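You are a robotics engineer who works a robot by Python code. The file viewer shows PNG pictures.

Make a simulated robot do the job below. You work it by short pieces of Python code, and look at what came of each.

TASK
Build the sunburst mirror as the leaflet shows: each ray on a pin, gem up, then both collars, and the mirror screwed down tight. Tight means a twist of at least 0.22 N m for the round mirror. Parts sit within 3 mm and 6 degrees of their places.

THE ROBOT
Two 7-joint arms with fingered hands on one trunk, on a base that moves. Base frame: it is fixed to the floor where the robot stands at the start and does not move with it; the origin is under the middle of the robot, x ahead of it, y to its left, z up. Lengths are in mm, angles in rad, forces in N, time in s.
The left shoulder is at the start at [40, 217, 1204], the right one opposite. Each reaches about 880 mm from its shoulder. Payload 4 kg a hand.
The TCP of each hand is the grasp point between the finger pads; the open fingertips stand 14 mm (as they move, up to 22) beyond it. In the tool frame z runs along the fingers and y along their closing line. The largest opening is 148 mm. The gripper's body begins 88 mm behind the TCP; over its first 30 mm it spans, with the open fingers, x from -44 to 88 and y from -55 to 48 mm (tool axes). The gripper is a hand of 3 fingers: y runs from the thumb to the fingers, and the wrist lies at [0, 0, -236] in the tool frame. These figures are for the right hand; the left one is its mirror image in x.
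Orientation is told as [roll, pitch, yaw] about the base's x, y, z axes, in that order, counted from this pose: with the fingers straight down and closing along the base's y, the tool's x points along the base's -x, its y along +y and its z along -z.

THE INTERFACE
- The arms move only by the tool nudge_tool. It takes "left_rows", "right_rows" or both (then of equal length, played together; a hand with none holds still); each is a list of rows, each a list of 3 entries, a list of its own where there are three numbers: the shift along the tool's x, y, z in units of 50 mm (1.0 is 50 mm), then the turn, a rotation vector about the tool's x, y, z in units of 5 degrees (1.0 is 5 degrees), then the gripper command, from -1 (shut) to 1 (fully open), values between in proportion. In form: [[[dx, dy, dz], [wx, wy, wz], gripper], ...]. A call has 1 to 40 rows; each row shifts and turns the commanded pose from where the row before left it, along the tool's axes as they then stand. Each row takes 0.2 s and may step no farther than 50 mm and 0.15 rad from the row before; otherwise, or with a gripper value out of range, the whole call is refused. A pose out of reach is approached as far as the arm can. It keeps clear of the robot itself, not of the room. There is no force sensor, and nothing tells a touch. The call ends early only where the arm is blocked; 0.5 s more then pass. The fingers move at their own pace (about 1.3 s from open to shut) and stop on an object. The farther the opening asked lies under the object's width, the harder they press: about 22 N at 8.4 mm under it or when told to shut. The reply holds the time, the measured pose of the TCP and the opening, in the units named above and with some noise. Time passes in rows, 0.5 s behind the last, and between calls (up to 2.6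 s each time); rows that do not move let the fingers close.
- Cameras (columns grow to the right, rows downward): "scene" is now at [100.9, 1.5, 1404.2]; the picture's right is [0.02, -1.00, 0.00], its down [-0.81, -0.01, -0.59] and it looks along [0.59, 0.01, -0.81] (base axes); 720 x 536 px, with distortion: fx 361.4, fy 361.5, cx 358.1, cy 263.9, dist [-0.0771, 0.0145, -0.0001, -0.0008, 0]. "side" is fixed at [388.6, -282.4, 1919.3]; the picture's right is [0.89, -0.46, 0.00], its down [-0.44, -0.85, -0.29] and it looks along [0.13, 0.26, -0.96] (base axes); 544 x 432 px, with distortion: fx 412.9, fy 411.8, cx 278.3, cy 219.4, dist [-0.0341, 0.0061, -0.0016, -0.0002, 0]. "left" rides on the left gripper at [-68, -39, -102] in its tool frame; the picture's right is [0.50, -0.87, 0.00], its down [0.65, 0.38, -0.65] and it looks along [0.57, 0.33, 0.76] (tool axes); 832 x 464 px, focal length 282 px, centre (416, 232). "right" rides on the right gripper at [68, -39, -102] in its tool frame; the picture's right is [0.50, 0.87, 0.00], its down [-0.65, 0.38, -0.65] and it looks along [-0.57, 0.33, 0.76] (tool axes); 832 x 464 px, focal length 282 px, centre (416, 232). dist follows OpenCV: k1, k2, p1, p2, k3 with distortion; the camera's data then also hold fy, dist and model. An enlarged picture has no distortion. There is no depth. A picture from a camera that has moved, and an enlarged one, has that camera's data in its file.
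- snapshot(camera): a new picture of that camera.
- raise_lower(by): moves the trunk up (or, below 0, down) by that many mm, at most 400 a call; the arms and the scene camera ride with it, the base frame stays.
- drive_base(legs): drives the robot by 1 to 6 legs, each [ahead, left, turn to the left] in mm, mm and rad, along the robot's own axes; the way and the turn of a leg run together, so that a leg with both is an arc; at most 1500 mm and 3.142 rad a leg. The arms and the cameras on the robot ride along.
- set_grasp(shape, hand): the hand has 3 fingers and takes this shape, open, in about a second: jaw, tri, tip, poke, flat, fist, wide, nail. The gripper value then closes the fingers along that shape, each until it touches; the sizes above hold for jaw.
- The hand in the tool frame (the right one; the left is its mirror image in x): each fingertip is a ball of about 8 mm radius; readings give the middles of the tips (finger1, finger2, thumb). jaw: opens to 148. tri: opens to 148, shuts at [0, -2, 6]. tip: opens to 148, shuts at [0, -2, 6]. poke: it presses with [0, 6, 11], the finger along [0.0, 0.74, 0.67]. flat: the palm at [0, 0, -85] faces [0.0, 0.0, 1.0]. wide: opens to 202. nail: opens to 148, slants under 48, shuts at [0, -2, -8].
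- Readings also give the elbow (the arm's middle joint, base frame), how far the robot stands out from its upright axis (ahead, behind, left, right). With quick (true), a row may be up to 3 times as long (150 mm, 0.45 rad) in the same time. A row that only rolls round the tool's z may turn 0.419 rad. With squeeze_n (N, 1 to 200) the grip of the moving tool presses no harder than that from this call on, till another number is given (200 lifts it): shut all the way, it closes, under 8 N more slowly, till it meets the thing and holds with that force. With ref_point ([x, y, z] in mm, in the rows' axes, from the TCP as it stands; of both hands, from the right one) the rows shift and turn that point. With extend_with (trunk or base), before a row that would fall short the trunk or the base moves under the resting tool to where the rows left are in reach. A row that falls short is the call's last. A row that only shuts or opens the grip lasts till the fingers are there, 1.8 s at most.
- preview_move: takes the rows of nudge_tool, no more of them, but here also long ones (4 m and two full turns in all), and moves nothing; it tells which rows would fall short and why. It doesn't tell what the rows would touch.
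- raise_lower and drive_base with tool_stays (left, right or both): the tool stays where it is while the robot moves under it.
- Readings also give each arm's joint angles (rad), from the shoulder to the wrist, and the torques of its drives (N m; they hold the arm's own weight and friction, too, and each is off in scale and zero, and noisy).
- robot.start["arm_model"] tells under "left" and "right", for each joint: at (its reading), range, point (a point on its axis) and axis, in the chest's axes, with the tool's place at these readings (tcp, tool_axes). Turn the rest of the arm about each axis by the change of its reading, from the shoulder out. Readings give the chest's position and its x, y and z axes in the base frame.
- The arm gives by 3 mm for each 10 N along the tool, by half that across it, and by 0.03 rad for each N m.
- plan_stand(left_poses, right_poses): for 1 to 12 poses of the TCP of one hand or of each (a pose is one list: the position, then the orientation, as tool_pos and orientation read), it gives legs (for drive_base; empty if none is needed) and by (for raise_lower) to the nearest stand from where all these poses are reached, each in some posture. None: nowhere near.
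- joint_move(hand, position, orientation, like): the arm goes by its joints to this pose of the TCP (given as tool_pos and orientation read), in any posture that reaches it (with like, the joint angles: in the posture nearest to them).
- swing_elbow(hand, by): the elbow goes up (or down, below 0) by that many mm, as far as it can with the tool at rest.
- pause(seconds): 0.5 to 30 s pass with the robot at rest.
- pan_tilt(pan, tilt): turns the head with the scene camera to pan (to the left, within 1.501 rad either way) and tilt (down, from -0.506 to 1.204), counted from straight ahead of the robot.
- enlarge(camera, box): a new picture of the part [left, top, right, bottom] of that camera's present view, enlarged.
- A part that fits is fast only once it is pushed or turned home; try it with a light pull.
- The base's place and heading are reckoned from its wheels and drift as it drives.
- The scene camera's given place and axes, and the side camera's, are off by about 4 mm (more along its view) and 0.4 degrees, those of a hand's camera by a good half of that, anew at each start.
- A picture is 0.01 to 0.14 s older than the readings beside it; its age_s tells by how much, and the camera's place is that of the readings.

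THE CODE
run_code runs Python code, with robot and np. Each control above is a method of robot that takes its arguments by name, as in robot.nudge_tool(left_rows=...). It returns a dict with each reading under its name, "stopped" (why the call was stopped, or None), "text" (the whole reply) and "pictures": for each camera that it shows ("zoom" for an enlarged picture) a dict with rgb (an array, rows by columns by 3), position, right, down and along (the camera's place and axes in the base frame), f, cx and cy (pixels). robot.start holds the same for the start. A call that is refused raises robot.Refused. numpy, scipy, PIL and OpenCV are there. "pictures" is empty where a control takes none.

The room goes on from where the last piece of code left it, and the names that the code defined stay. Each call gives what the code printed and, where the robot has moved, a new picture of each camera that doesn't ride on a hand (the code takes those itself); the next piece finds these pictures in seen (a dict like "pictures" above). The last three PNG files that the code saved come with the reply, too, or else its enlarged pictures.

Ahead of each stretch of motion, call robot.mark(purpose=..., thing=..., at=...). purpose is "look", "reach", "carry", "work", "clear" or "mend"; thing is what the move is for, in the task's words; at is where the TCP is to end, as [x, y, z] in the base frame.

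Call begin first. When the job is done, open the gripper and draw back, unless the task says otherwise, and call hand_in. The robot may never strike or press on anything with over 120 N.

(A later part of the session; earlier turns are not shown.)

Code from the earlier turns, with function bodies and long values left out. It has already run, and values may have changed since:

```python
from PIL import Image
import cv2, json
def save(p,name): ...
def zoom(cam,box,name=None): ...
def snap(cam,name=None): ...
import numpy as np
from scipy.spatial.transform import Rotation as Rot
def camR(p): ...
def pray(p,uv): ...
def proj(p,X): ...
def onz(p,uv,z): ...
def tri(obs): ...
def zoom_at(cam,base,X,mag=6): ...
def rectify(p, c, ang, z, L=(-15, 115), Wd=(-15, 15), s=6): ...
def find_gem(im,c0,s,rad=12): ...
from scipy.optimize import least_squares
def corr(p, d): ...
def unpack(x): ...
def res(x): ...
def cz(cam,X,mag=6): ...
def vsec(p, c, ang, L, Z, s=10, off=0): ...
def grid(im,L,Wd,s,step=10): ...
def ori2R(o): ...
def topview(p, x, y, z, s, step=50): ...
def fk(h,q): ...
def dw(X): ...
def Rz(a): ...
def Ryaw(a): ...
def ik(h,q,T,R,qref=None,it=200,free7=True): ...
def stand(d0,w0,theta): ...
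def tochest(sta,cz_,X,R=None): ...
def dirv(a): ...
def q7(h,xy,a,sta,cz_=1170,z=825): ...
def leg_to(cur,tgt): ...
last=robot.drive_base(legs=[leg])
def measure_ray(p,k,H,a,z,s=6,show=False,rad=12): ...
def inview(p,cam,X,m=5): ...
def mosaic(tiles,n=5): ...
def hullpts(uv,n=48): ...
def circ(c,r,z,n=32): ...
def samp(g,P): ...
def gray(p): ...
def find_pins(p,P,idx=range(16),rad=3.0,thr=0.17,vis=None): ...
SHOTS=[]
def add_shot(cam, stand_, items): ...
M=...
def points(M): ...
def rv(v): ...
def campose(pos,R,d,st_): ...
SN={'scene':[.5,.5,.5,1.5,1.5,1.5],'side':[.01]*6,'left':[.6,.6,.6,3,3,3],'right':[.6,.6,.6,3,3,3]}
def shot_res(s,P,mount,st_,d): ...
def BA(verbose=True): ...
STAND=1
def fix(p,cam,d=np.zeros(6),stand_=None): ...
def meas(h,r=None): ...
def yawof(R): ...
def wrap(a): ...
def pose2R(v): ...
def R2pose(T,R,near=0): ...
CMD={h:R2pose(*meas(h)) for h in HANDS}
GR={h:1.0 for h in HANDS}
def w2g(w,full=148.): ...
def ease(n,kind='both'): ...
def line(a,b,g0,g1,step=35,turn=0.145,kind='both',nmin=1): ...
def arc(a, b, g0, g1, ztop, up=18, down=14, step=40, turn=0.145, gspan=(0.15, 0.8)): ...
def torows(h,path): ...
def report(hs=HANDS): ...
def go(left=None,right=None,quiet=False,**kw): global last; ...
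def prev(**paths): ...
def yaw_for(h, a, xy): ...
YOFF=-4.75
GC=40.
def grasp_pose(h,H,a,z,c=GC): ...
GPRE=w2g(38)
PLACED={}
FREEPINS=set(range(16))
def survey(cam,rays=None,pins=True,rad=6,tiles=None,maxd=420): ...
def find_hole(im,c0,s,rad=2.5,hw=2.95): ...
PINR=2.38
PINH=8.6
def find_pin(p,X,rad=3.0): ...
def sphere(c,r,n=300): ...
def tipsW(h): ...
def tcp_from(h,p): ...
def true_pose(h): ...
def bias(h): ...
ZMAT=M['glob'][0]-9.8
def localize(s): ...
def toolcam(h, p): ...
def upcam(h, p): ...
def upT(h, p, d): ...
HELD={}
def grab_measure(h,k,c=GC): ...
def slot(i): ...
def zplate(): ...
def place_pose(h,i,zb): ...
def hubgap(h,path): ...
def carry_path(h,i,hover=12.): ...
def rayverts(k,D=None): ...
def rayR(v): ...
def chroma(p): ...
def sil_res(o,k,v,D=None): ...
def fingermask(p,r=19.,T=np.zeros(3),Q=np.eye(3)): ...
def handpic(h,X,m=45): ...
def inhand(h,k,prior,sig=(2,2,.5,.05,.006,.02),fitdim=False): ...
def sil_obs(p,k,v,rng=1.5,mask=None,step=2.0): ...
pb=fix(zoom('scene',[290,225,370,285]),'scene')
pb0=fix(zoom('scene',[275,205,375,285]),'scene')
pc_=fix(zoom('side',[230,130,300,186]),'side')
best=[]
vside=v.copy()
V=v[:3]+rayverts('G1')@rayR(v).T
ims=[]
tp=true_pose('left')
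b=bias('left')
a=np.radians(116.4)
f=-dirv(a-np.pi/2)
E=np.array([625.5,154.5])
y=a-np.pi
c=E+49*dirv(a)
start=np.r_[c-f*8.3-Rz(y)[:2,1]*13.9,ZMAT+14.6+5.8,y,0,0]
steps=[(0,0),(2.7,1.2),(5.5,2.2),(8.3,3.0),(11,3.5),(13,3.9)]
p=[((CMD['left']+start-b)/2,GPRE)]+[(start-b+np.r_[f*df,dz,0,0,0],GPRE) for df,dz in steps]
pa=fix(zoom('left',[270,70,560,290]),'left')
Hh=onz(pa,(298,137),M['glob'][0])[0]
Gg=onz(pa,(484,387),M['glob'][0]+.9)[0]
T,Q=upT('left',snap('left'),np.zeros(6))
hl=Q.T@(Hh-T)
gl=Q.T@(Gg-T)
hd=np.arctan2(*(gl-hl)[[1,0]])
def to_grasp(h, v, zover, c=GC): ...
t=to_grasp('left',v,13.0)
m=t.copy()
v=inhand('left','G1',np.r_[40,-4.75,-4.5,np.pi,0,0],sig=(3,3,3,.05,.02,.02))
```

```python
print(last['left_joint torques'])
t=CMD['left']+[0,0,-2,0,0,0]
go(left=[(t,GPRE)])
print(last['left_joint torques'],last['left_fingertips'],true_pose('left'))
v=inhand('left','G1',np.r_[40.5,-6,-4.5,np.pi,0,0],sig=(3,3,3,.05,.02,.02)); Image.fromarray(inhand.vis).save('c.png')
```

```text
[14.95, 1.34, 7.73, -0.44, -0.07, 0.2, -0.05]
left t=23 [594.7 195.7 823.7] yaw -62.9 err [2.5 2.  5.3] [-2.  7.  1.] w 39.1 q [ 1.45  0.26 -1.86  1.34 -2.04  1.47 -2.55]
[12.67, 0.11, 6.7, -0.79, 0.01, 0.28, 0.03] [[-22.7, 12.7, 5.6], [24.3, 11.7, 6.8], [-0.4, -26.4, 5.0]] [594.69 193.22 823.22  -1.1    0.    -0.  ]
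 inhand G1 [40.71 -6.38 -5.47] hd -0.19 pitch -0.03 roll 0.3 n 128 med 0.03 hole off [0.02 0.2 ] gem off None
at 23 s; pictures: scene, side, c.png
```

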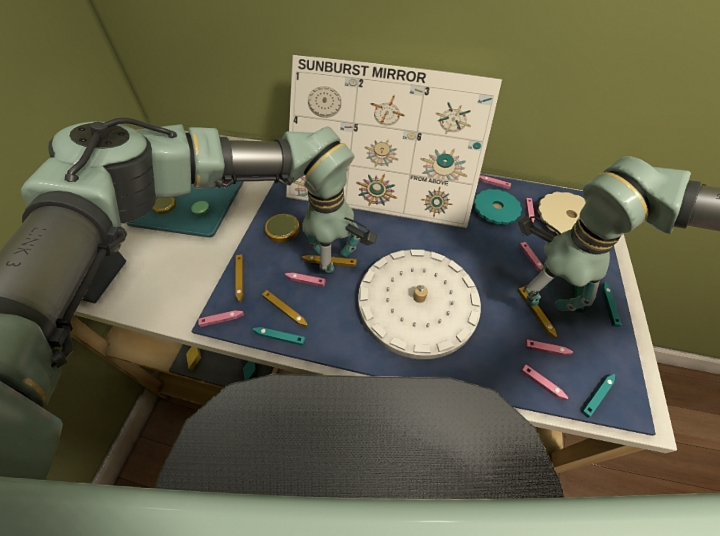

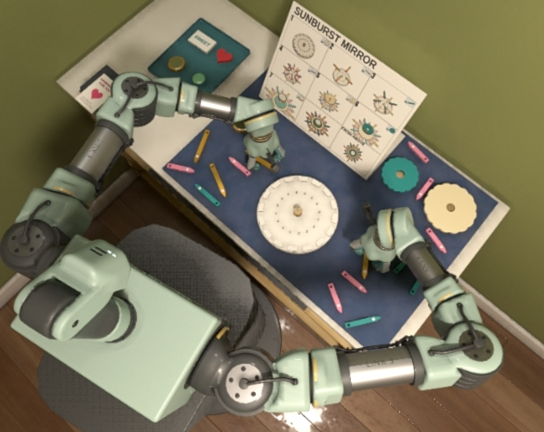

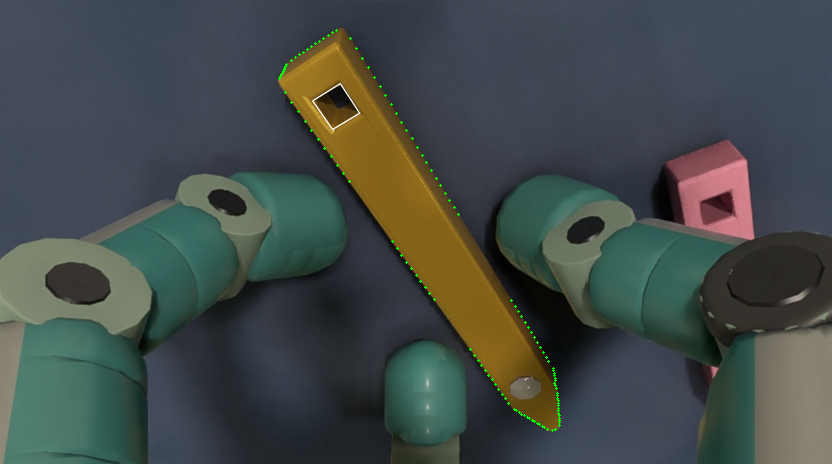

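```python
t=CMD['left']+np.r_[Rz(CMD['left'][3])[:2,:2]@[0,-1.2],3.4,0,0,0]
GHOLD=w2g(18)
go(left=[(t,GPRE),(t,GHOLD)],squeeze_n=8)
print(last['left_fingertips'])
v=inhand('left','G1',np.r_[40.5,-4.7,-5.5,np.pi,0,0],sig=(3,3,3,.05,.02,.05)); Image.fromarray(inhand.vis).save('c.png')
```

```text
left t=25 [591.7 195.6 824.4] yaw -62.8 err [0.6 2.4 2.6] [-1.  7.  5.] w 23.2 q [ 1.46  0.27 -1.86  1.36 -2.04  1.47 -2.54]
[[-7.9, 6.9, 1.4], [9.2, 6.4, 1.6], [-0.2, -16.6, 3.6]]
 inhand G1 [42.56 -4.27 -5.44] hd 0.04 pitch -0.21 roll 4.2 n 121 med 0.03 hole off [-0.07  0.22] gem off None
at 25 s; pictures: scene, side, c.png
```

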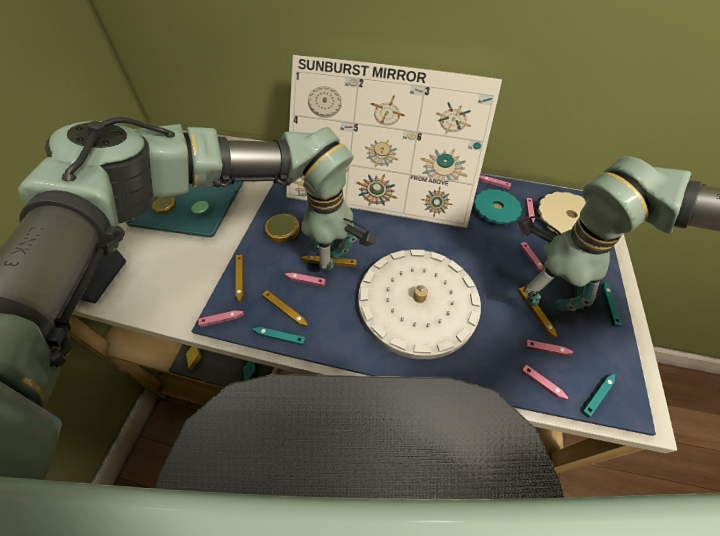

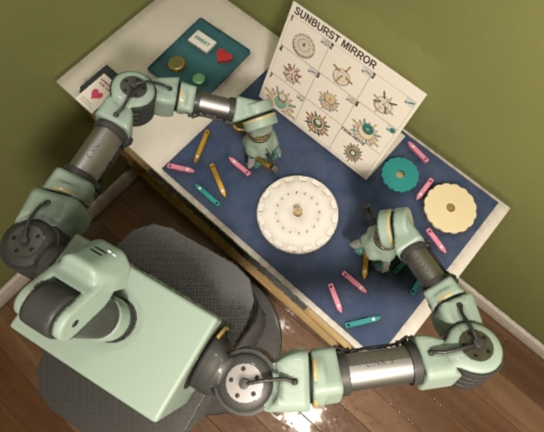

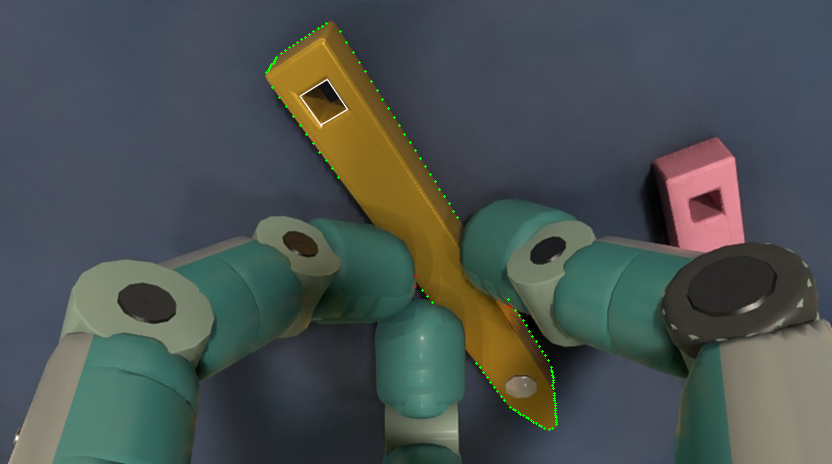

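```python
t=CMD['left'].copy()
go(left=[(t,w2g(32))],quiet=True); print(last['left_width'],last['left_fingertips'])
go(left=[(t,GHOLD)],squeeze_n=2)
print(last['left_fingertips'])
v=inhand('left','G1',np.r_[42,-4.5,-5.5,np.pi,0,0],sig=(3,3,3,.05,.02,.05)); Image.fromarray(inhand.vis).save('c.png')
```

```text
33.2 [[-20.8, 11.7, 5.8], [19.8, 12.6, 6.8], [-0.5, -24.2, 5.3]]
left t=27 [590.4 194.  822.8] yaw -62.9 err [-0.7  0.8  1. ] [-2.  6.  5.] w 23.0 q [ 1.46  0.27 -1.86  1.36 -2.04  1.47 -2.55]
[[-14.5, 9.4, 6.0], [13.8, 9.2, 5.4], [0.2, -19.3, 4.8]]
 inhand G1 [42.73 -4.38 -5.03] hd 0.49 pitch -0.03 roll 0.7 n 125 med 0.03 hole off [-0.05  0.24] gem off None
at 27 s; pictures: scene, side, c.png
```

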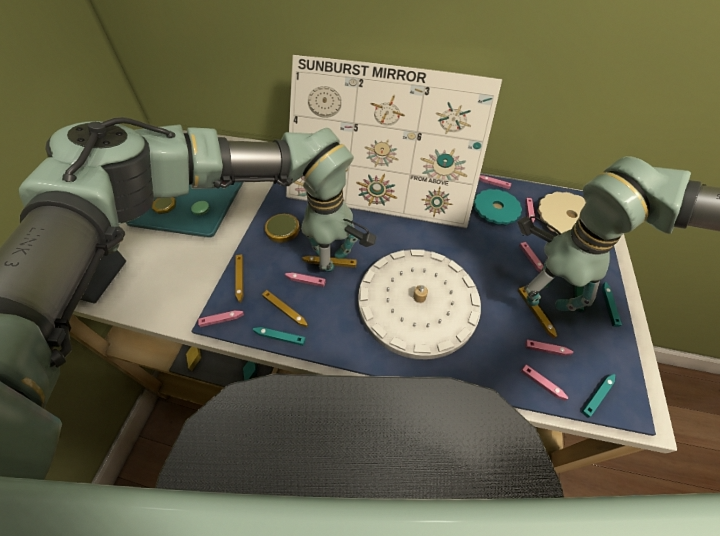

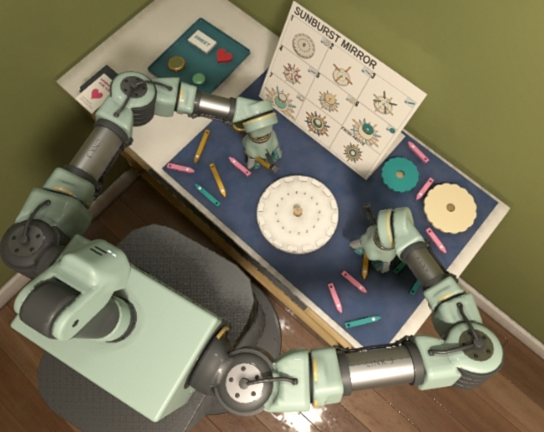

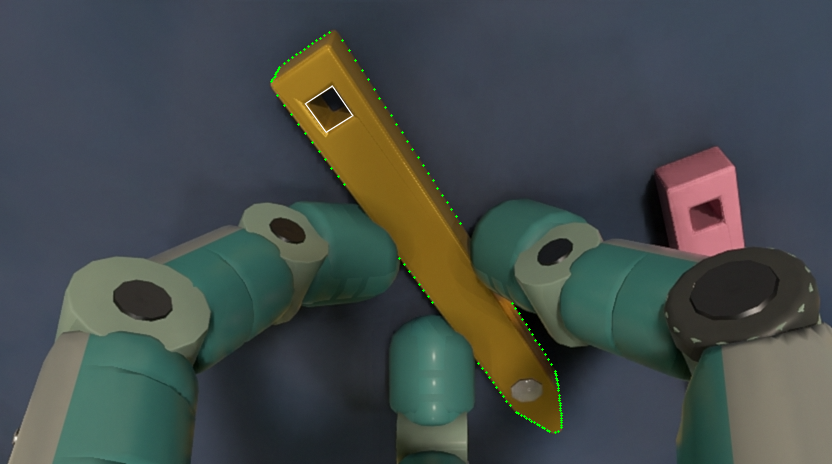

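```python
HELD['left']=('G1',v)
t=CMD['left']+[0,0,10,0,0,0]
robot.mark(purpose='carry',thing='gold ray',at=place_pose('left',5,zplate()+12)[:3].tolist())
go(left=line(CMD['left'],t,GHOLD,GHOLD,step=6))
print(last['left_fingertips'])
v=inhand('left','G1',v,sig=(3,3,3,.05,.05,.2)); Image.fromarray(inhand.vis).save('c.png')
```

```text
left t=27 [593.  193.3 834.2] yaw -62.9 err [1.9 0.1 2.4] [-2.  6.  4.] w 22.6 q [ 1.47  0.27 -1.86  1.37 -2.04  1.48 -2.54]
[[-14.5, 9.4, 6.0], [13.8, 9.2, 5.4], [-0.4, -18.0, 5.7]]
 inhand G1 [42.83 -4.49 -5.15] hd 0.09 pitch 0.19 roll 1.1 n 123 med 0.03 hole off [-0.01  0.18] gem off None
at 27 s; pictures: scene, side, c.png
```

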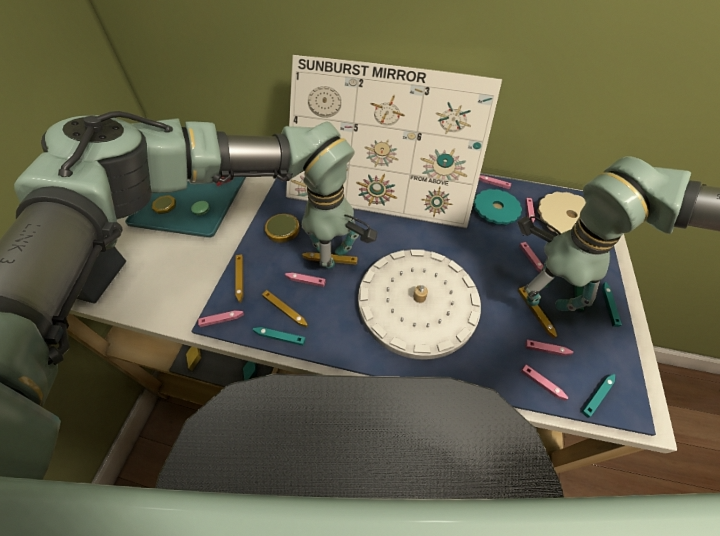

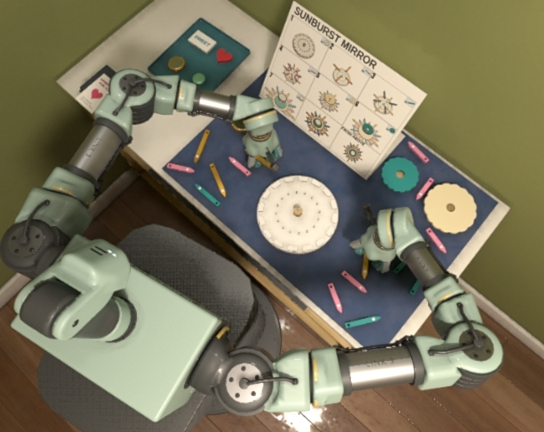

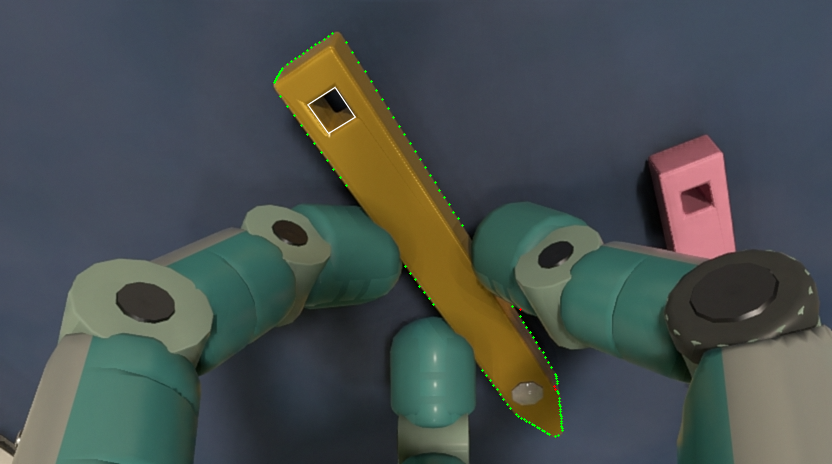

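```python
HELD['left']=('G1',v)
def carry_path(h,i,hover=12.,b=None):
    t=place_pose(h,i,zplate()+hover)-(bias(h) if b is None else b); zt=t[2]+9; g=GR[h]
    p=arc(CMD[h],t,g,g,zt,up=22,step=30)
    if hubgap(h,p)<38: p=arc(CMD[h],t,g,g,t[2]+40,up=28,step=30)
    return p,t
p,t=carry_path('left',5); go(left=p)
def held_world(h,show=True):
    k,v=HELD[h]
    v=inhand(h,k,v,sig=(1.5,1.5,.5,.03,.02,.05)); HELD[h]=(k,v)
    s=survey(h,pins=True,rad=4); d=localize(s)
    T,Q=upT(h,snap(h),d); R=Q@rayR(v); Hb=T+Q@v[:3]-9.8*R[:,2]
    print(' loc n',len(s['names']),'d',d.round(1),'res',dict(zip(s['names'],s['res'].round(1).tolist())))
    return Hb,R,T,Q
def slot_err(i,Hb,R):
    xy,a=slot(i); e=Hb[:2]-xy; lat=dirv(a+np.pi/2); da=wrap(np.arctan2(R[1,0],R[0,0])-a)
    print(' slot %d: along %.2f lat %.2f | lat at rim %.2f | dyaw %.2f | bottom over plate %.2f (rim %.2f) pitch %.1f roll %.1f'%(i,e@dirv(a),e@lat,(e+41*R[:2,0]-41*dirv(a))@lat,np.degrees(da),Hb[2]-zplate(),Hb[2]+41*R[2,0]-zplate(),np.degrees(R[2,0]),np.degrees(R[2,1])))
    return e,da
FREEPINS.discard(5)
Hb,R,T,Q=held_world('left'); slot_err(5,Hb,R)
Image.fromarray(inhand.vis).save('a.png'); Image.fromarray(survey.pinvis).save('b.png')
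```

```text
left t=30 [571.7  98.4 854.3] yaw -70.7 err [0.5 1.4 1. ] [ 0.  3. -0.] w 22.6 q [ 1.51  0.18 -1.84  1.59 -2.09  1.53 -2.39]
 inhand G1 [42.79 -4.54 -5.31] hd 0.07 pitch 0.27 roll 0.5 n 121 med 0.06 hole off [0.3  0.26] gem off [-0.03  0.09]
 loc n 7 d [-0.3 -1.1 -1.4 -0.7 -1.9  0.9] res {'P1g': 0.2, 'P1h': 0.7, 'G3g': 0.2, 'T1g': 0.3, 'T1h': 0.2, 'pin1': 0.3, 'pin2': 0.4}
 slot 5: along -0.61 lat 1.12 | lat at rim 1.17 | dyaw 0.07 | bottom over plate 11.17 (rim 11.10) pitch -0.1 roll 0.3
at 30 s; pictures: scene, side, a.png, b.png
```

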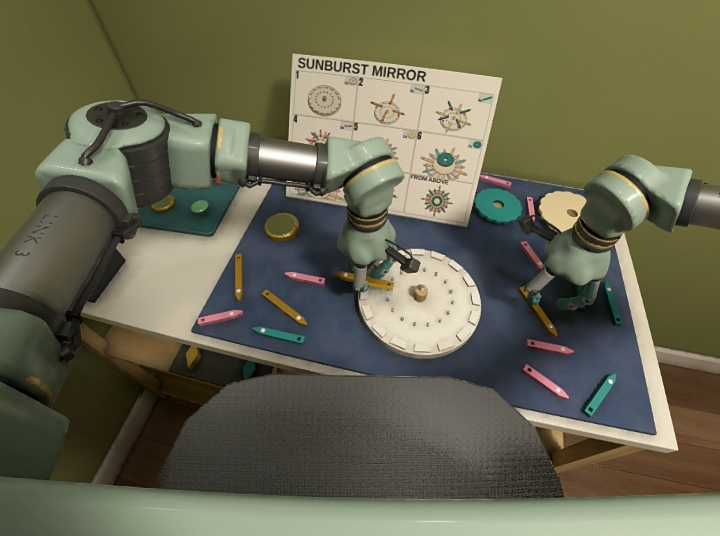

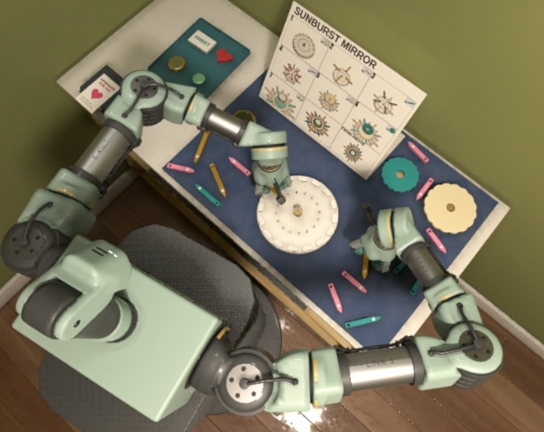

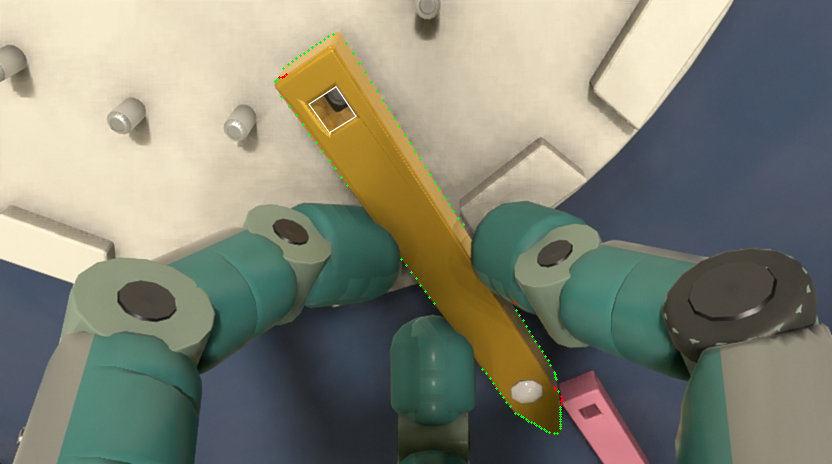

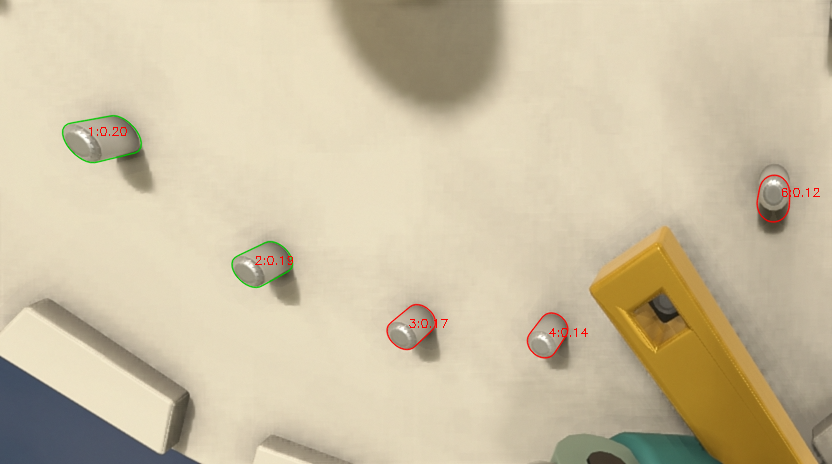

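```python
def blu(p):
    if '_b' not in p:
        f=cv2.GaussianBlur(p['rgb'].astype(np.float32),(0,0),0.9)+4; p['_b']=np.log(f[...,0]/f[...,2])
    return p['_b']
def find_pin(p,X,rad=3.0):
    pts=np.vstack([circ(X,PINR,X[2]-PINH),circ(X,PINR,X[2]-0.5),circ(X,PINR-0.8,X[2]+0.4)])
    P,N=hullpts(proj(p,pts)); k=p['f']/((X-p['position'])@p['along'])
    Hh,Ww=p['rgb'].shape[:2]
    if P.min()<1.0*k or P[:,0].max()>Ww-1.0*k or P[:,1].max()>Hh-1.0*k: return None
    g=gray(p); b=blu(p); e=max(1.0,0.22*k); e2=max(1.5,0.4*k); c=np.zeros(2)
    for r,n in ((rad*k,31),(rad*k/12,11)):
        a=np.linspace(-r,r,n); D=np.stack(np.meshgrid(a,a),-1).reshape(-1,1,2)+c
        d=samp(g,P+D+e*N)-samp(g,P+D-e*N); d=np.where(d>0,d,-0.8*d)
        v=(0.55*np.clip(d,0,0.25)+np.clip(1.6*(samp(b,P+D+e2*N)-samp(b,P+D-e2*N)),-0.15,0.15)).mean(1); c=D[v.argmax(),0]
    return proj(p,X)[0]+c,float(v.max()),P+c
_fp=find_pins
def find_pins(p,P,idx=range(16),rad=3.0,thr=0.125,vis=None): return _fp(p,P,idx,rad,thr,vis)
BL=dict(hs=7.0,si=94.6,so=109.7,h=5.0)
def blockpts(B=None):
    B=B or BL; out=[]
    for j in range(16):
        a0=M['glob'][4]+j*np.pi/8;a1=a0+np.pi/8; c=M['glob'][2:4]
        q=[c+B['si']*dirv(a0)+B['hs']*dirv(a0+np.pi/2),c+B['so']*dirv(a0)+B['hs']*dirv(a0+np.pi/2),c+B['so']*dirv(a1)-B['hs']*dirv(a1+np.pi/2),c+B['si']*dirv(a1)-B['hs']*dirv(a1+np.pi/2)]
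        out.append([np.r_[x,zplate()+0.15] for x in q]+[np.r_[x,zplate()+B['h']-0.25] for x in q])
    return np.array(out).reshape(-1,3)
def polymask(p,sets):
    m=np.zeros(p['rgb'].shape[:2],np.uint8)
    for X in sets:
        X=X[(X-p['position'])@p['along']>5]
        if len(X)>3: cv2.fillConvexPoly(m,cv2.convexHull(np.clip(proj(p,X),-5000,5000).astype(np.int32)),1)
    m=cv2.dilate(m,np.ones((7,7),np.uint8)).astype(np.float32); return lambda U: samp(m,U)<0.1
def block_obs(p,rng=1.2,masks=()):
    V=blockpts(); A=[];B=[];Tt=[];N=[]; uvv=proj(p,V); dep=(V-p['position'])@p['along']
    for j in range(16):
        if dep[8*j:8*j+8].min()<30: continue
        for e in range(4):
            a,b=8*j+e,8*j+(e+1)%4; t=V[b]-V[a]; n=np.array([t[1],-t[0],0])/np.linalg.norm(t)
            w=p['position']-V[a]; kk=p['f']/dep[a]
            if n@w<=0: continue
            d=uvv[b]-uvv[a]; nn=np.array([d[1],-d[0]])/np.linalg.norm(d); wd=nn@(uvv[a+4]-uvv[a])
            if abs(wd)<max(5,1.6*kk): continue
            for o in (0,4):
                for t_ in np.linspace(.15,.85,4 if e%2==0 else 7): A.append(a+o);B.append(b+o);Tt.append(t_);N.append(nn*np.sign(wd)*(1 if o else -1))
    if not A: return None
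    A,B,Tt,N=np.array(A),np.array(B),np.array(Tt)[:,None],np.array(N)
    X=V[A]*(1-Tt)+V[B]*Tt; U=proj(p,X); kk=p['f']/((X-p['position'])@p['along']); g=gray(p)
    ss=np.linspace(-rng,rng,41); Q=U[:,None]+ss[None,:,None]*kk[:,None,None]*N[:,None]; e=np.maximum(0.8,0.15*kk)[:,None,None]*N[:,None]
    G=samp(g,Q+e)-samp(g,Q-e); j=G.argmax(1); W=np.clip(G-0.75*G.max(1,keepdims=True),0,None)*(np.abs(np.arange(41)-j[:,None])<=max(2,int(8/rng))); sh=(W*ss).sum(1)/np.maximum(W.sum(1),1e-9)
    Hh,Ww=p['rgb'].shape[:2]; ok=(G.max(1)>0.07)&(j>0)&(j<40)&(U.min(1)>4)&(U[:,0]<Ww-4)&(U[:,1]<Hh-4)
    for m in masks: ok&=m(U)
    return dict(A=A[ok],B=B[ok],T=Tt[ok],N=N[ok],U=(U+sh[:,None]*kk[:,None]*N)[ok],k=kk[ok])
def block_res(p,o,V):
    return np.sum((proj(p,V[o['A']]*(1-o['T'])+V[o['B']]*o['T'])-o['U'])*o['N'],1)/o['k']
def rayset(k,v): return v[:3]+rayverts(k)@rayR(v).T
def placedsets():
    P=points(M); return [rayset(k,np.r_[P[k+'h'],M['ray'][k][2],0,0]) for k in PLACED.values()]
def loc_plate(h,fitdim=False,excl=()):
    s=survey(h,pins=True,rad=4); d=localize(s) if s else np.zeros(6)
    raws=[zoom(h,[60,0,450,217]),zoom(h,[382,0,772,217])]; V=blockpts(); P=points(M)
    for rng in (1.5,0.8):
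        T,Q=upT(h,raws[0],d); sets=placedsets()
        if h in HELD: sets.append(rayset(*HELD[h])@Q.T+T)
        os_=[]
        for r_ in raws:
            p=fix(r_,h,d); os_.append(block_obs(p,rng,[fingermask(p,19.,T,Q),polymask(p,sets)]))
        def f(d,V=V):
            r=[shot_res(s,P,M['mount'][h],M['stand'][STAND],d)] if s else [d/SN[h]]
            return np.concatenate(r+[block_res(fix(r_,h,d),o,V)/0.4 for r_,o in zip(raws,os_) if o is not None])
        d=least_squares(f,d,loss='cauchy',f_scale=1.5).x
    if fitdim:
        ks=list(BL); r=least_squares(lambda x:np.r_[f(x[:6],blockpts(dict(zip(ks,x[6:])))),(x[6:]-[BL[n] for n in ks])/.5],np.r_[d,[BL[n] for n in ks]],loss='cauchy',f_scale=1.5); print(r.x)
    ims=[];rs_=[]
    for r_,o in zip(raws,os_):
        im=r_['rgb'].copy()
        if o is not None:
            rs=block_res(fix(r_,h,d),o,V); rs_+=list(rs)
            for u,e in zip(o['U'],rs): cv2.circle(im,(int(round(u[0])),int(round(u[1]))),2,(0,200,0) if abs(e)<.3 else (255,0,0),-1)
        for i in FREEPINS:
            X=P['pin%d'%i]; q=fix(r_,h,d)
            if (X-q['position'])@q['along']>30: cv2.polylines(im,[np.round(np.clip(proj(q,circ(X,1.6,X[2]+.4)),-3000,3000)*16).astype(np.int32)],True,(255,0,0),1,cv2.LINE_AA,4)
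        ims.append(im)
    loc_plate.vis=cv2.resize(np.hstack(ims),None,fx=.75,fy=.75,interpolation=cv2.INTER_AREA)
    if s:
        s['d']=d; rr=np.abs(shot_res(s,P,M['mount'][h],M['stand'][STAND],d)[:-6]).reshape(-1,2).max(1)
        print(' loc d',d.round(1),'feat',len(rr),'bad',{n:round(e,1) for n,e in zip(s['names'],rr) if e>2},'blocks',len(rs_),'med %.2f'%(np.median(np.abs(rs_)) if rs_ else -1))
    return d
def held_world(h,**kw):
    k,v=HELD[h]
    v=inhand(h,k,v,sig=(1.5,1.5,.5,.03,.02,.05)); HELD[h]=(k,v)
    d=loc_plate(h,**kw); T,Q=upT(h,snap(h),d); R=Q@rayR(v)
    return T+Q@v[:3]-9.8*R[:,2],R,T,Q
SHOTS.pop(); FREEPINS.add(5)
s=survey('scene'); localize(s); print(s['d'],len(s['names'])); Image.fromarray(survey.pinvis).save('c.png')
bf=fix(snap('scene'),'scene'); p=fix(zoom_at('scene',bf,[[602,-1,830]],4.2),'scene',s['d']); o=block_obs(p); ks=list(BL)
r=least_squares(lambda x:np.r_[block_res(p,o,blockpts(dict(zip(ks,x[:4])))+[x[4],x[5],0])/.3,x[4:]/.3],np.r_[[BL[n] for n in ks],0,0],loss='cauchy'); print(r.x,np.median(np.abs(r.fun))*.3,len(r.fun))
FREEPINS.discard(5)
Hb,R,T,Q=held_world('left',fitdim=True); slot_err(5,Hb,R)
Image.fromarray(loc_plate.vis).save('a.png'); Image.fromarray(survey.pinvis).save('b.png')
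```

```text
[ 0.13  0.04 -0.08  0.09  0.28  0.24] 25
[ 6.97 95.87 66.93  4.95  0.07 -0.04] 0.029119400813677806 80
 inhand G1 [42.79 -4.52 -5.41] hd 0.09 pitch 0.33 roll 0.4 n 119 med 0.06 hole off [0.28 0.24] gem off [-0.03  0.09]
[ -0.42  -1.13  -1.37  -1.01  -1.5    0.72   6.95  95.9  109.7    4.83]
 loc d [-1.7 -2.8 -1.3 -7.1  3.1  2.6] feat 8 bad {'P1h': np.float64(2.4), 'T1g': np.float64(3.0), 'T1h': np.float64(2.9), 'pin1': np.float64(3.9), 'pin2': np.float64(4.9), 'pin4': np.float64(4.9)} blocks 61 med 0.10
 slot 5: along -1.40 lat 0.68 | lat at rim 0.83 | dyaw 0.21 | bottom over plate 10.03 (rim 10.34) pitch 0.4 roll 0.4
at 30 s; pictures: c.png, a.png, b.png
```

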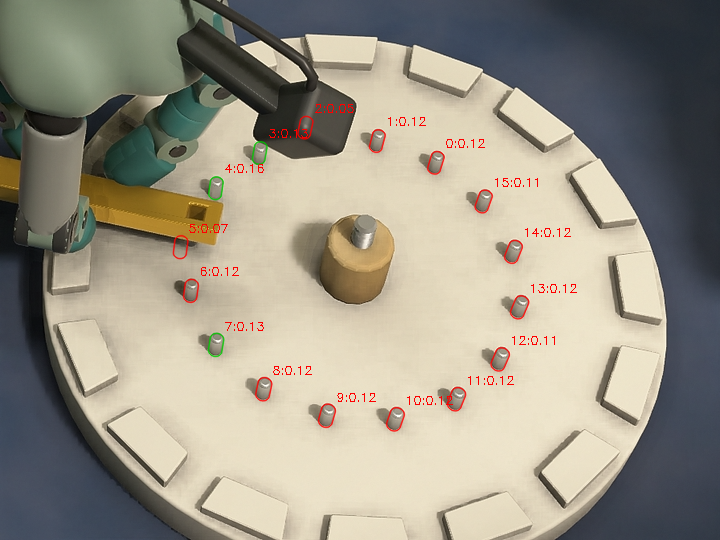

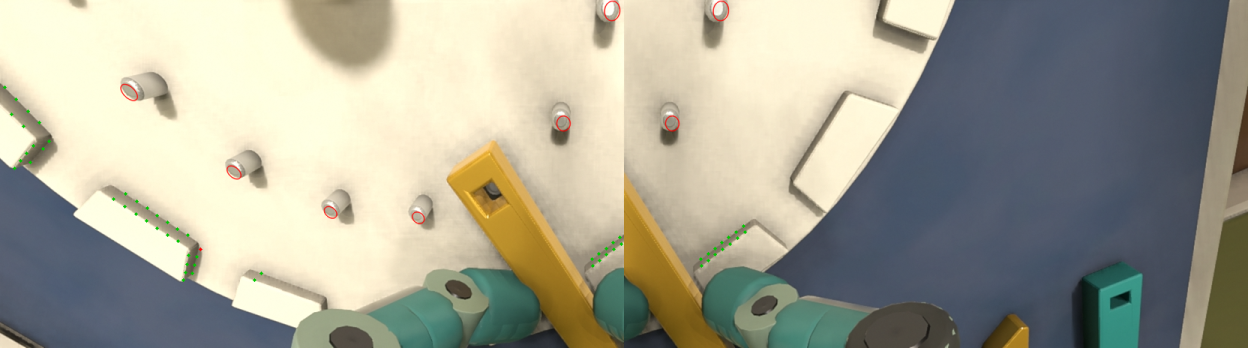

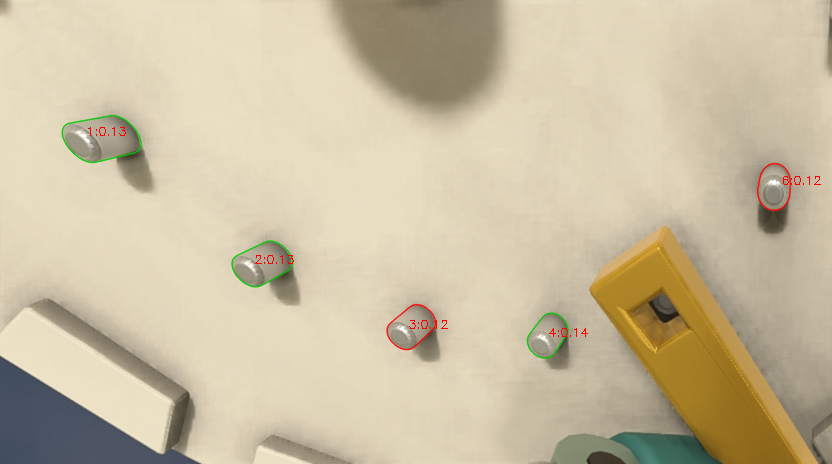

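```python
BL.update(hs=6.96,si=95.9,h=4.9)
def find_pins(p,P,idx=range(16),rad=3.0,thr=0.1,vis=None): return _fp(p,P,idx,rad,thr,vis)
_bo=block_obs
def block_obs(p,rng=1.2,masks=()):
    o=_bo(p,rng,masks)
    if o is None: return None
    ok=(o['A']%4)!=1; return {k:v[ok] for k,v in o.items()} if ok.any() else None
SHOTS.pop();SHOTS.pop(); survey('scene')
Hb,R,T,Q=held_world('left'); slot_err(5,Hb,R); P=BA()
Hb,R,T,Q=held_world('left'); SHOTS.pop(); e,da=slot_err(5,Hb,R)
Image.fromarray(loc_plate.vis).save('a.png')
```

```text
inhand G1 [42.78 -4.48 -5.49] hd 0.11 pitch 0.38 roll 0.5 n 121 med 0.06 hole off [0.28 0.26] gem off [-0.04  0.09]
 loc d [-0.4 -1.1 -1.4 -1.1 -1.7  0.6] feat 10 bad {} blocks 61 med 0.04
 slot 5: along -0.60 lat 1.02 | lat at rim 1.11 | dyaw 0.13 | bottom over plate 10.95 (rim 10.98) pitch 0.0 roll 0.4
rms 0.35 max 2.1
scene [-0.35  2.03  3.23  5.19  1.59 -3.51] +- [0.7  1.09 1.4  0.92 1.18 1.32]
side [ 2.53 -1.62  0.43  3.37 -0.67  4.98] +- [1.32 1.75 1.66 1.43 1.12 1.51]
left [ 1.38  0.21 -2.4  -1.56 -2.87  4.29] +- [0.38 1.14 1.31 1.4  1.63 1.59]
right [-2.12  0.14  1.46 -1.51 -1.54 -2.44] +- [0.48 1.15 1.32 1.79 1.88 1.88]
stand {0: array([  4.38,  -6.55, -11.85]), 1: array([0., 0., 0.])} glob [818.13   0.9  602.57  -0.53  -0.06 836.74 863.83] -3.42 +- [1.69 0.06 0.33 0.31 0.   1.68 1.69]
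 inhand G1 [44.   -4.52 -5.55] hd -0.00 pitch 0.39 roll 0.4 n 121 med 0.04 hole off [0.47 0.58] gem off [-0.05  0.08]
 loc d [ 0.1  0.2 -0.5 -1.5 -1.5  0.5] feat 10 bad {} blocks 63 med 0.03
 slot 5: along -0.63 lat 1.01 | lat at rim 1.10 | dyaw 0.12 | bottom over plate 10.91 (rim 10.96) pitch 0.1 roll 0.3
at 30 s; pictures: a.png
```

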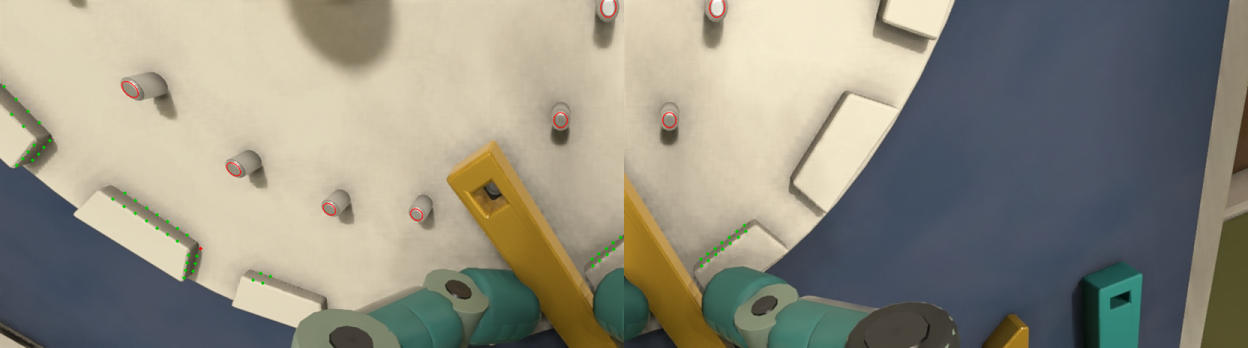

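```python
def correct(h,i,Hb,R,T,zb,roll=0.,gain=1.0):
    # command that puts the hole's lower mouth on the pin's axis, zb over the plate
    xy,a=slot(i); da=wrap(a-np.arctan2(R[1,0],R[0,0]))
    Rt=Rz(a)@rv(np.array([roll,0,0.])); D=Rt@R.T
    w=Rot.from_matrix(D@Rz(-da)).as_rotvec()
    w=np.where(np.abs(w)<0.012,0,w); D=rv(np.r_[w[:2],0])@Rz(da)
    Tn=np.r_[Hb[:2]+gain*(xy-Hb[:2]),zplate()+zb]+D@(T-Hb)
    return CMD[h]+np.r_[Tn-T,da,w[:2]]
t=correct('left',5,Hb,R,T,9.6); print(t-CMD['left'])
go(left=[(t,GHOLD)])
Hb,R,T,Q=held_world('left'); SHOTS.pop(); e,da=slot_err(5,Hb,R)
Image.fromarray(inhand.vis).save('a.png')
```

```text
[ 0.84  0.94 -1.31 -0.    0.    0.  ]
left t=30 [572.8  97.9 852.9] yaw -70.7 err [ 0.7 -0.   0.9] [3. 1. 1.] w 22.6 q [ 1.5   0.18 -1.84  1.59 -2.09  1.53 -2.39]
 inhand G1 [43.89 -4.48 -5.65] hd 0.00 pitch 0.42 roll 0.4 n 114 med 0.04 hole off [0.28 0.26] gem off [-0.03  0.1 ]
 loc d [ 1.3 -0.2  0.8 -2.3 -1.2  0.5] feat 10 bad {} blocks 61 med 0.03
 slot 5: along -0.72 lat 0.94 | lat at rim 1.04 | dyaw 0.14 | bottom over plate 9.53 (rim 9.53) pitch -0.0 roll 0.4
at 30 s; pictures: scene, side, a.png
```

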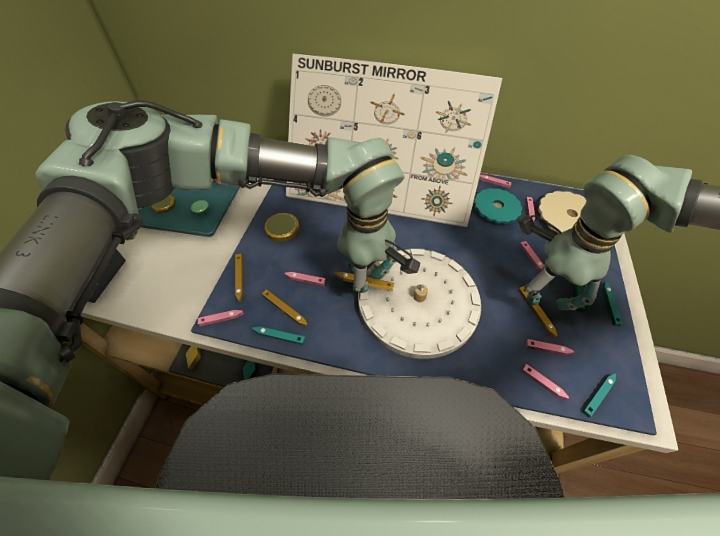

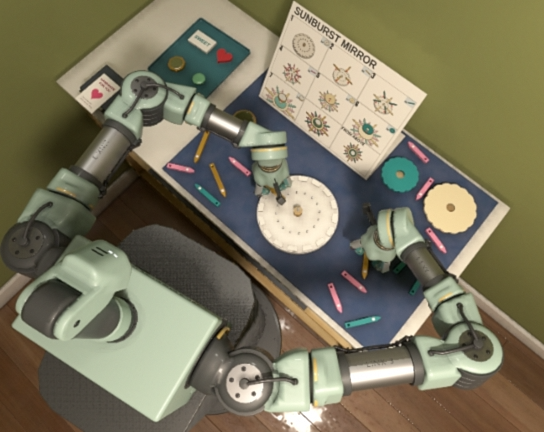

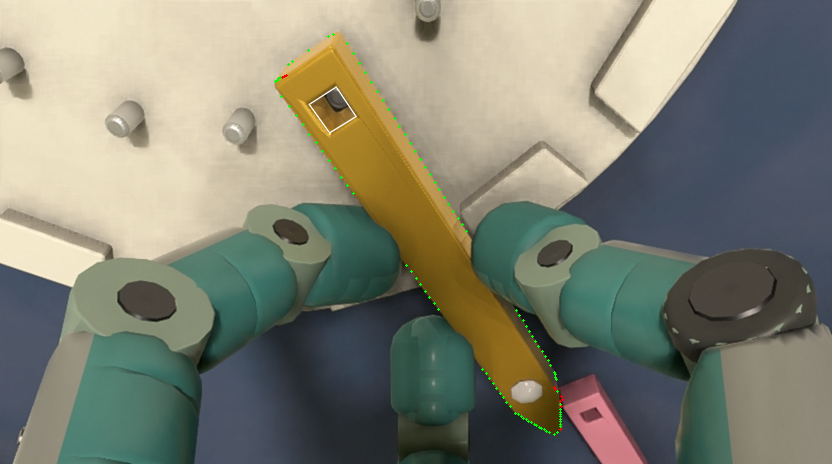

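```python
t=correct('left',5,Hb,R,T,9.4); print(t-CMD['left'])
go(left=[(t,GHOLD)])
Hb,R,T,Q=held_world('left'); SHOTS.pop(); e,da=slot_err(5,Hb,R)
Image.fromarray(inhand.vis[:232,150:550]).save('a.png')
```

```text
[ 0.76  1.01 -0.13 -0.    0.    0.  ]
left t=31 [573.8  98.6 852.5] yaw -70.7 err [ 1.  -0.4  0.7] [5. 1. 1.] w 22.6 q [ 1.5   0.18 -1.84  1.58 -2.09  1.52 -2.4 ]
 inhand G1 [43.98 -4.46 -5.71] hd 0.02 pitch 0.47 roll 0.4 n 120 med 0.05 hole off [0.47 0.23] gem off [-0.04  0.08]
 loc d [ 0.6 -0.5  0.4 -2.3 -1.3  0.8] feat 10 bad {} blocks 59 med 0.03
 slot 5: along -0.07 lat -1.17 | lat at rim -1.04 | dyaw 0.18 | bottom over plate 8.89 (rim 8.94) pitch 0.1 roll 0.3
at 31 s; pictures: scene, side, a.png
```

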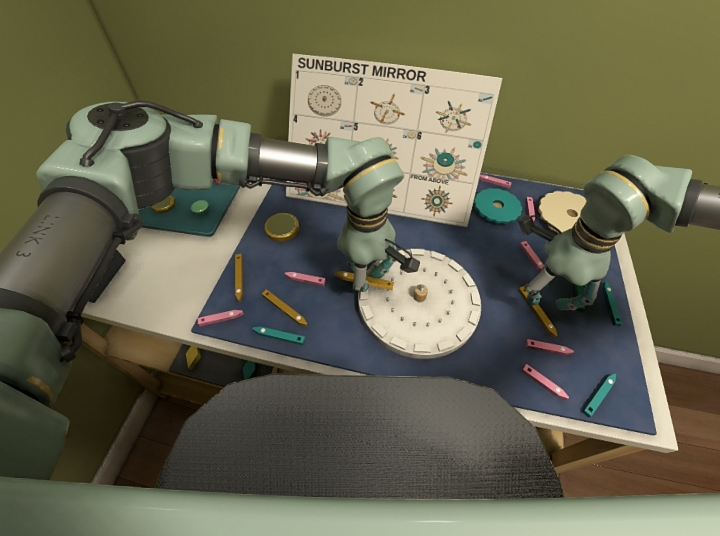

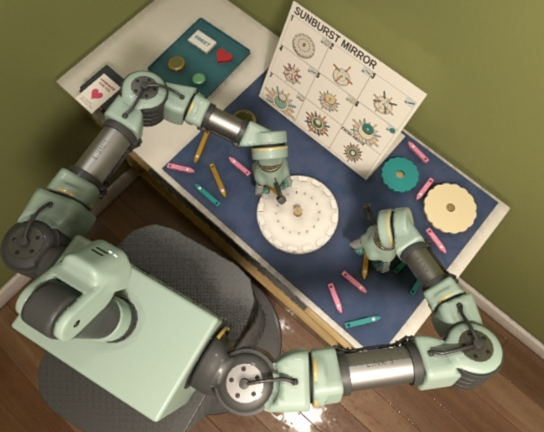

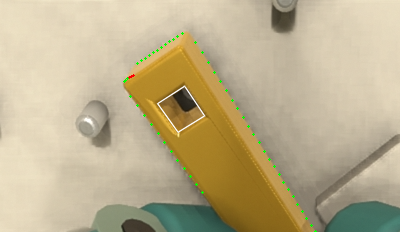

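```python
t1=correct('left',5,Hb,R,T,8.4); t2=correct('left',5,Hb,R,T,5.6)
go(left=[(t1,GHOLD),((t1+t2)/2,GHOLD),(t2,GHOLD)])
Hb,R,T,Q=held_world('left'); SHOTS.pop(); e,da=slot_err(5,Hb,R); print(last['left_fingertips'])
Image.fromarray(inhand.vis).save('a.png')
```

```text
left t=32 [572.7  98.7 851.5] yaw -71.2 err [0.9 0.  2.9] [-1.  1.  1.] w 22.6 q [ 1.5   0.18 -1.84  1.58 -2.09  1.52 -2.4 ]
 inhand G1 [43.95 -4.28 -5.64] hd 0.18 pitch 0.16 roll 0.4 n 123 med 0.05 hole off [0.18 0.17] gem off [-0.04  0.07]
 loc d [ 0.2 -0.2  0.4 -0.3 -1.4  1. ] feat 10 bad {} blocks 57 med 0.03
 slot 5: along -0.39 lat 0.55 | lat at rim 0.44 | dyaw -0.15 | bottom over plate 6.44 (rim 6.31) pitch -0.2 roll 0.4
[[-14.5, 9.4, 6.0], [13.8, 9.2, 5.4], [-0.4, -18.0, 5.7]]
at 32 s; pictures: scene, side, a.png
```

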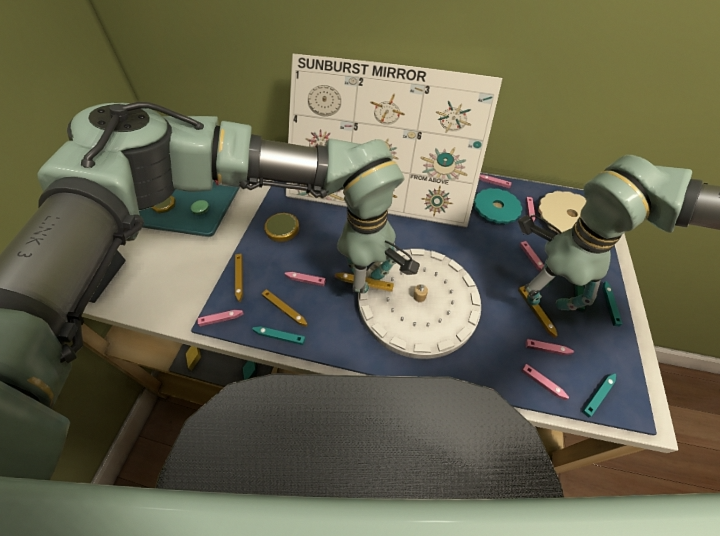

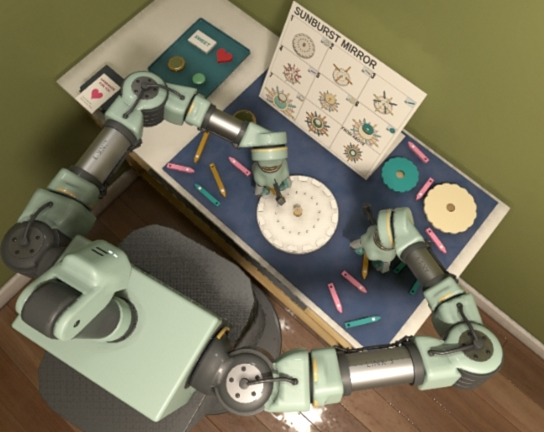

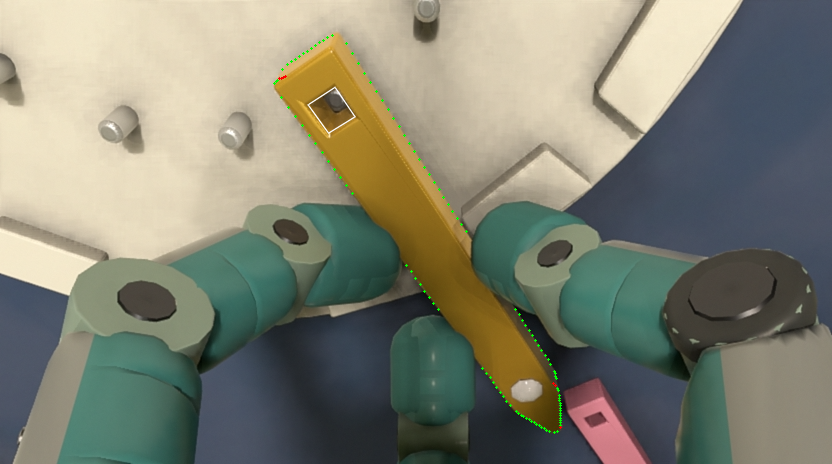

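```python
t2=correct('left',5,Hb,R,T,3.2,gain=0.7)
go(left=[((CMD['left']+t2)/2,GHOLD),(t2,GHOLD)])
Hb,R,T,Q=held_world('left'); SHOTS.pop(); e,da=slot_err(5,Hb,R); print(last['left_fingertips'])
Image.fromarray(inhand.vis).save('a.png')
```

```text
left t=32 [572.8  98.3 848.1] yaw -71.2 err [ 0.8 -0.7  2.8] [-3.  1.  1.] w 22.6 q [ 1.5   0.18 -1.84  1.58 -2.09  1.52 -2.4 ]
 inhand G1 [43.61 -3.92 -3.59] hd 0.57 pitch -2.89 roll 2.2 n 122 med 0.03 hole off [-0.03  0.28] gem off [-0.01  0.13]
 loc d [ 0.2 -0.6  0.2 -0.8 -1.2  1.7] feat 10 bad {} blocks 55 med 0.03
 slot 5: along -0.48 lat 0.27 | lat at rim 0.45 | dyaw 0.25 | bottom over plate 6.26 (rim 3.92) pitch -3.3 roll 2.2
[[-14.5, 9.4, 6.0], [13.8, 9.2, 5.4], [-0.4, -18.0, 5.7]]
at 32 s; pictures: scene, side, a.png
```

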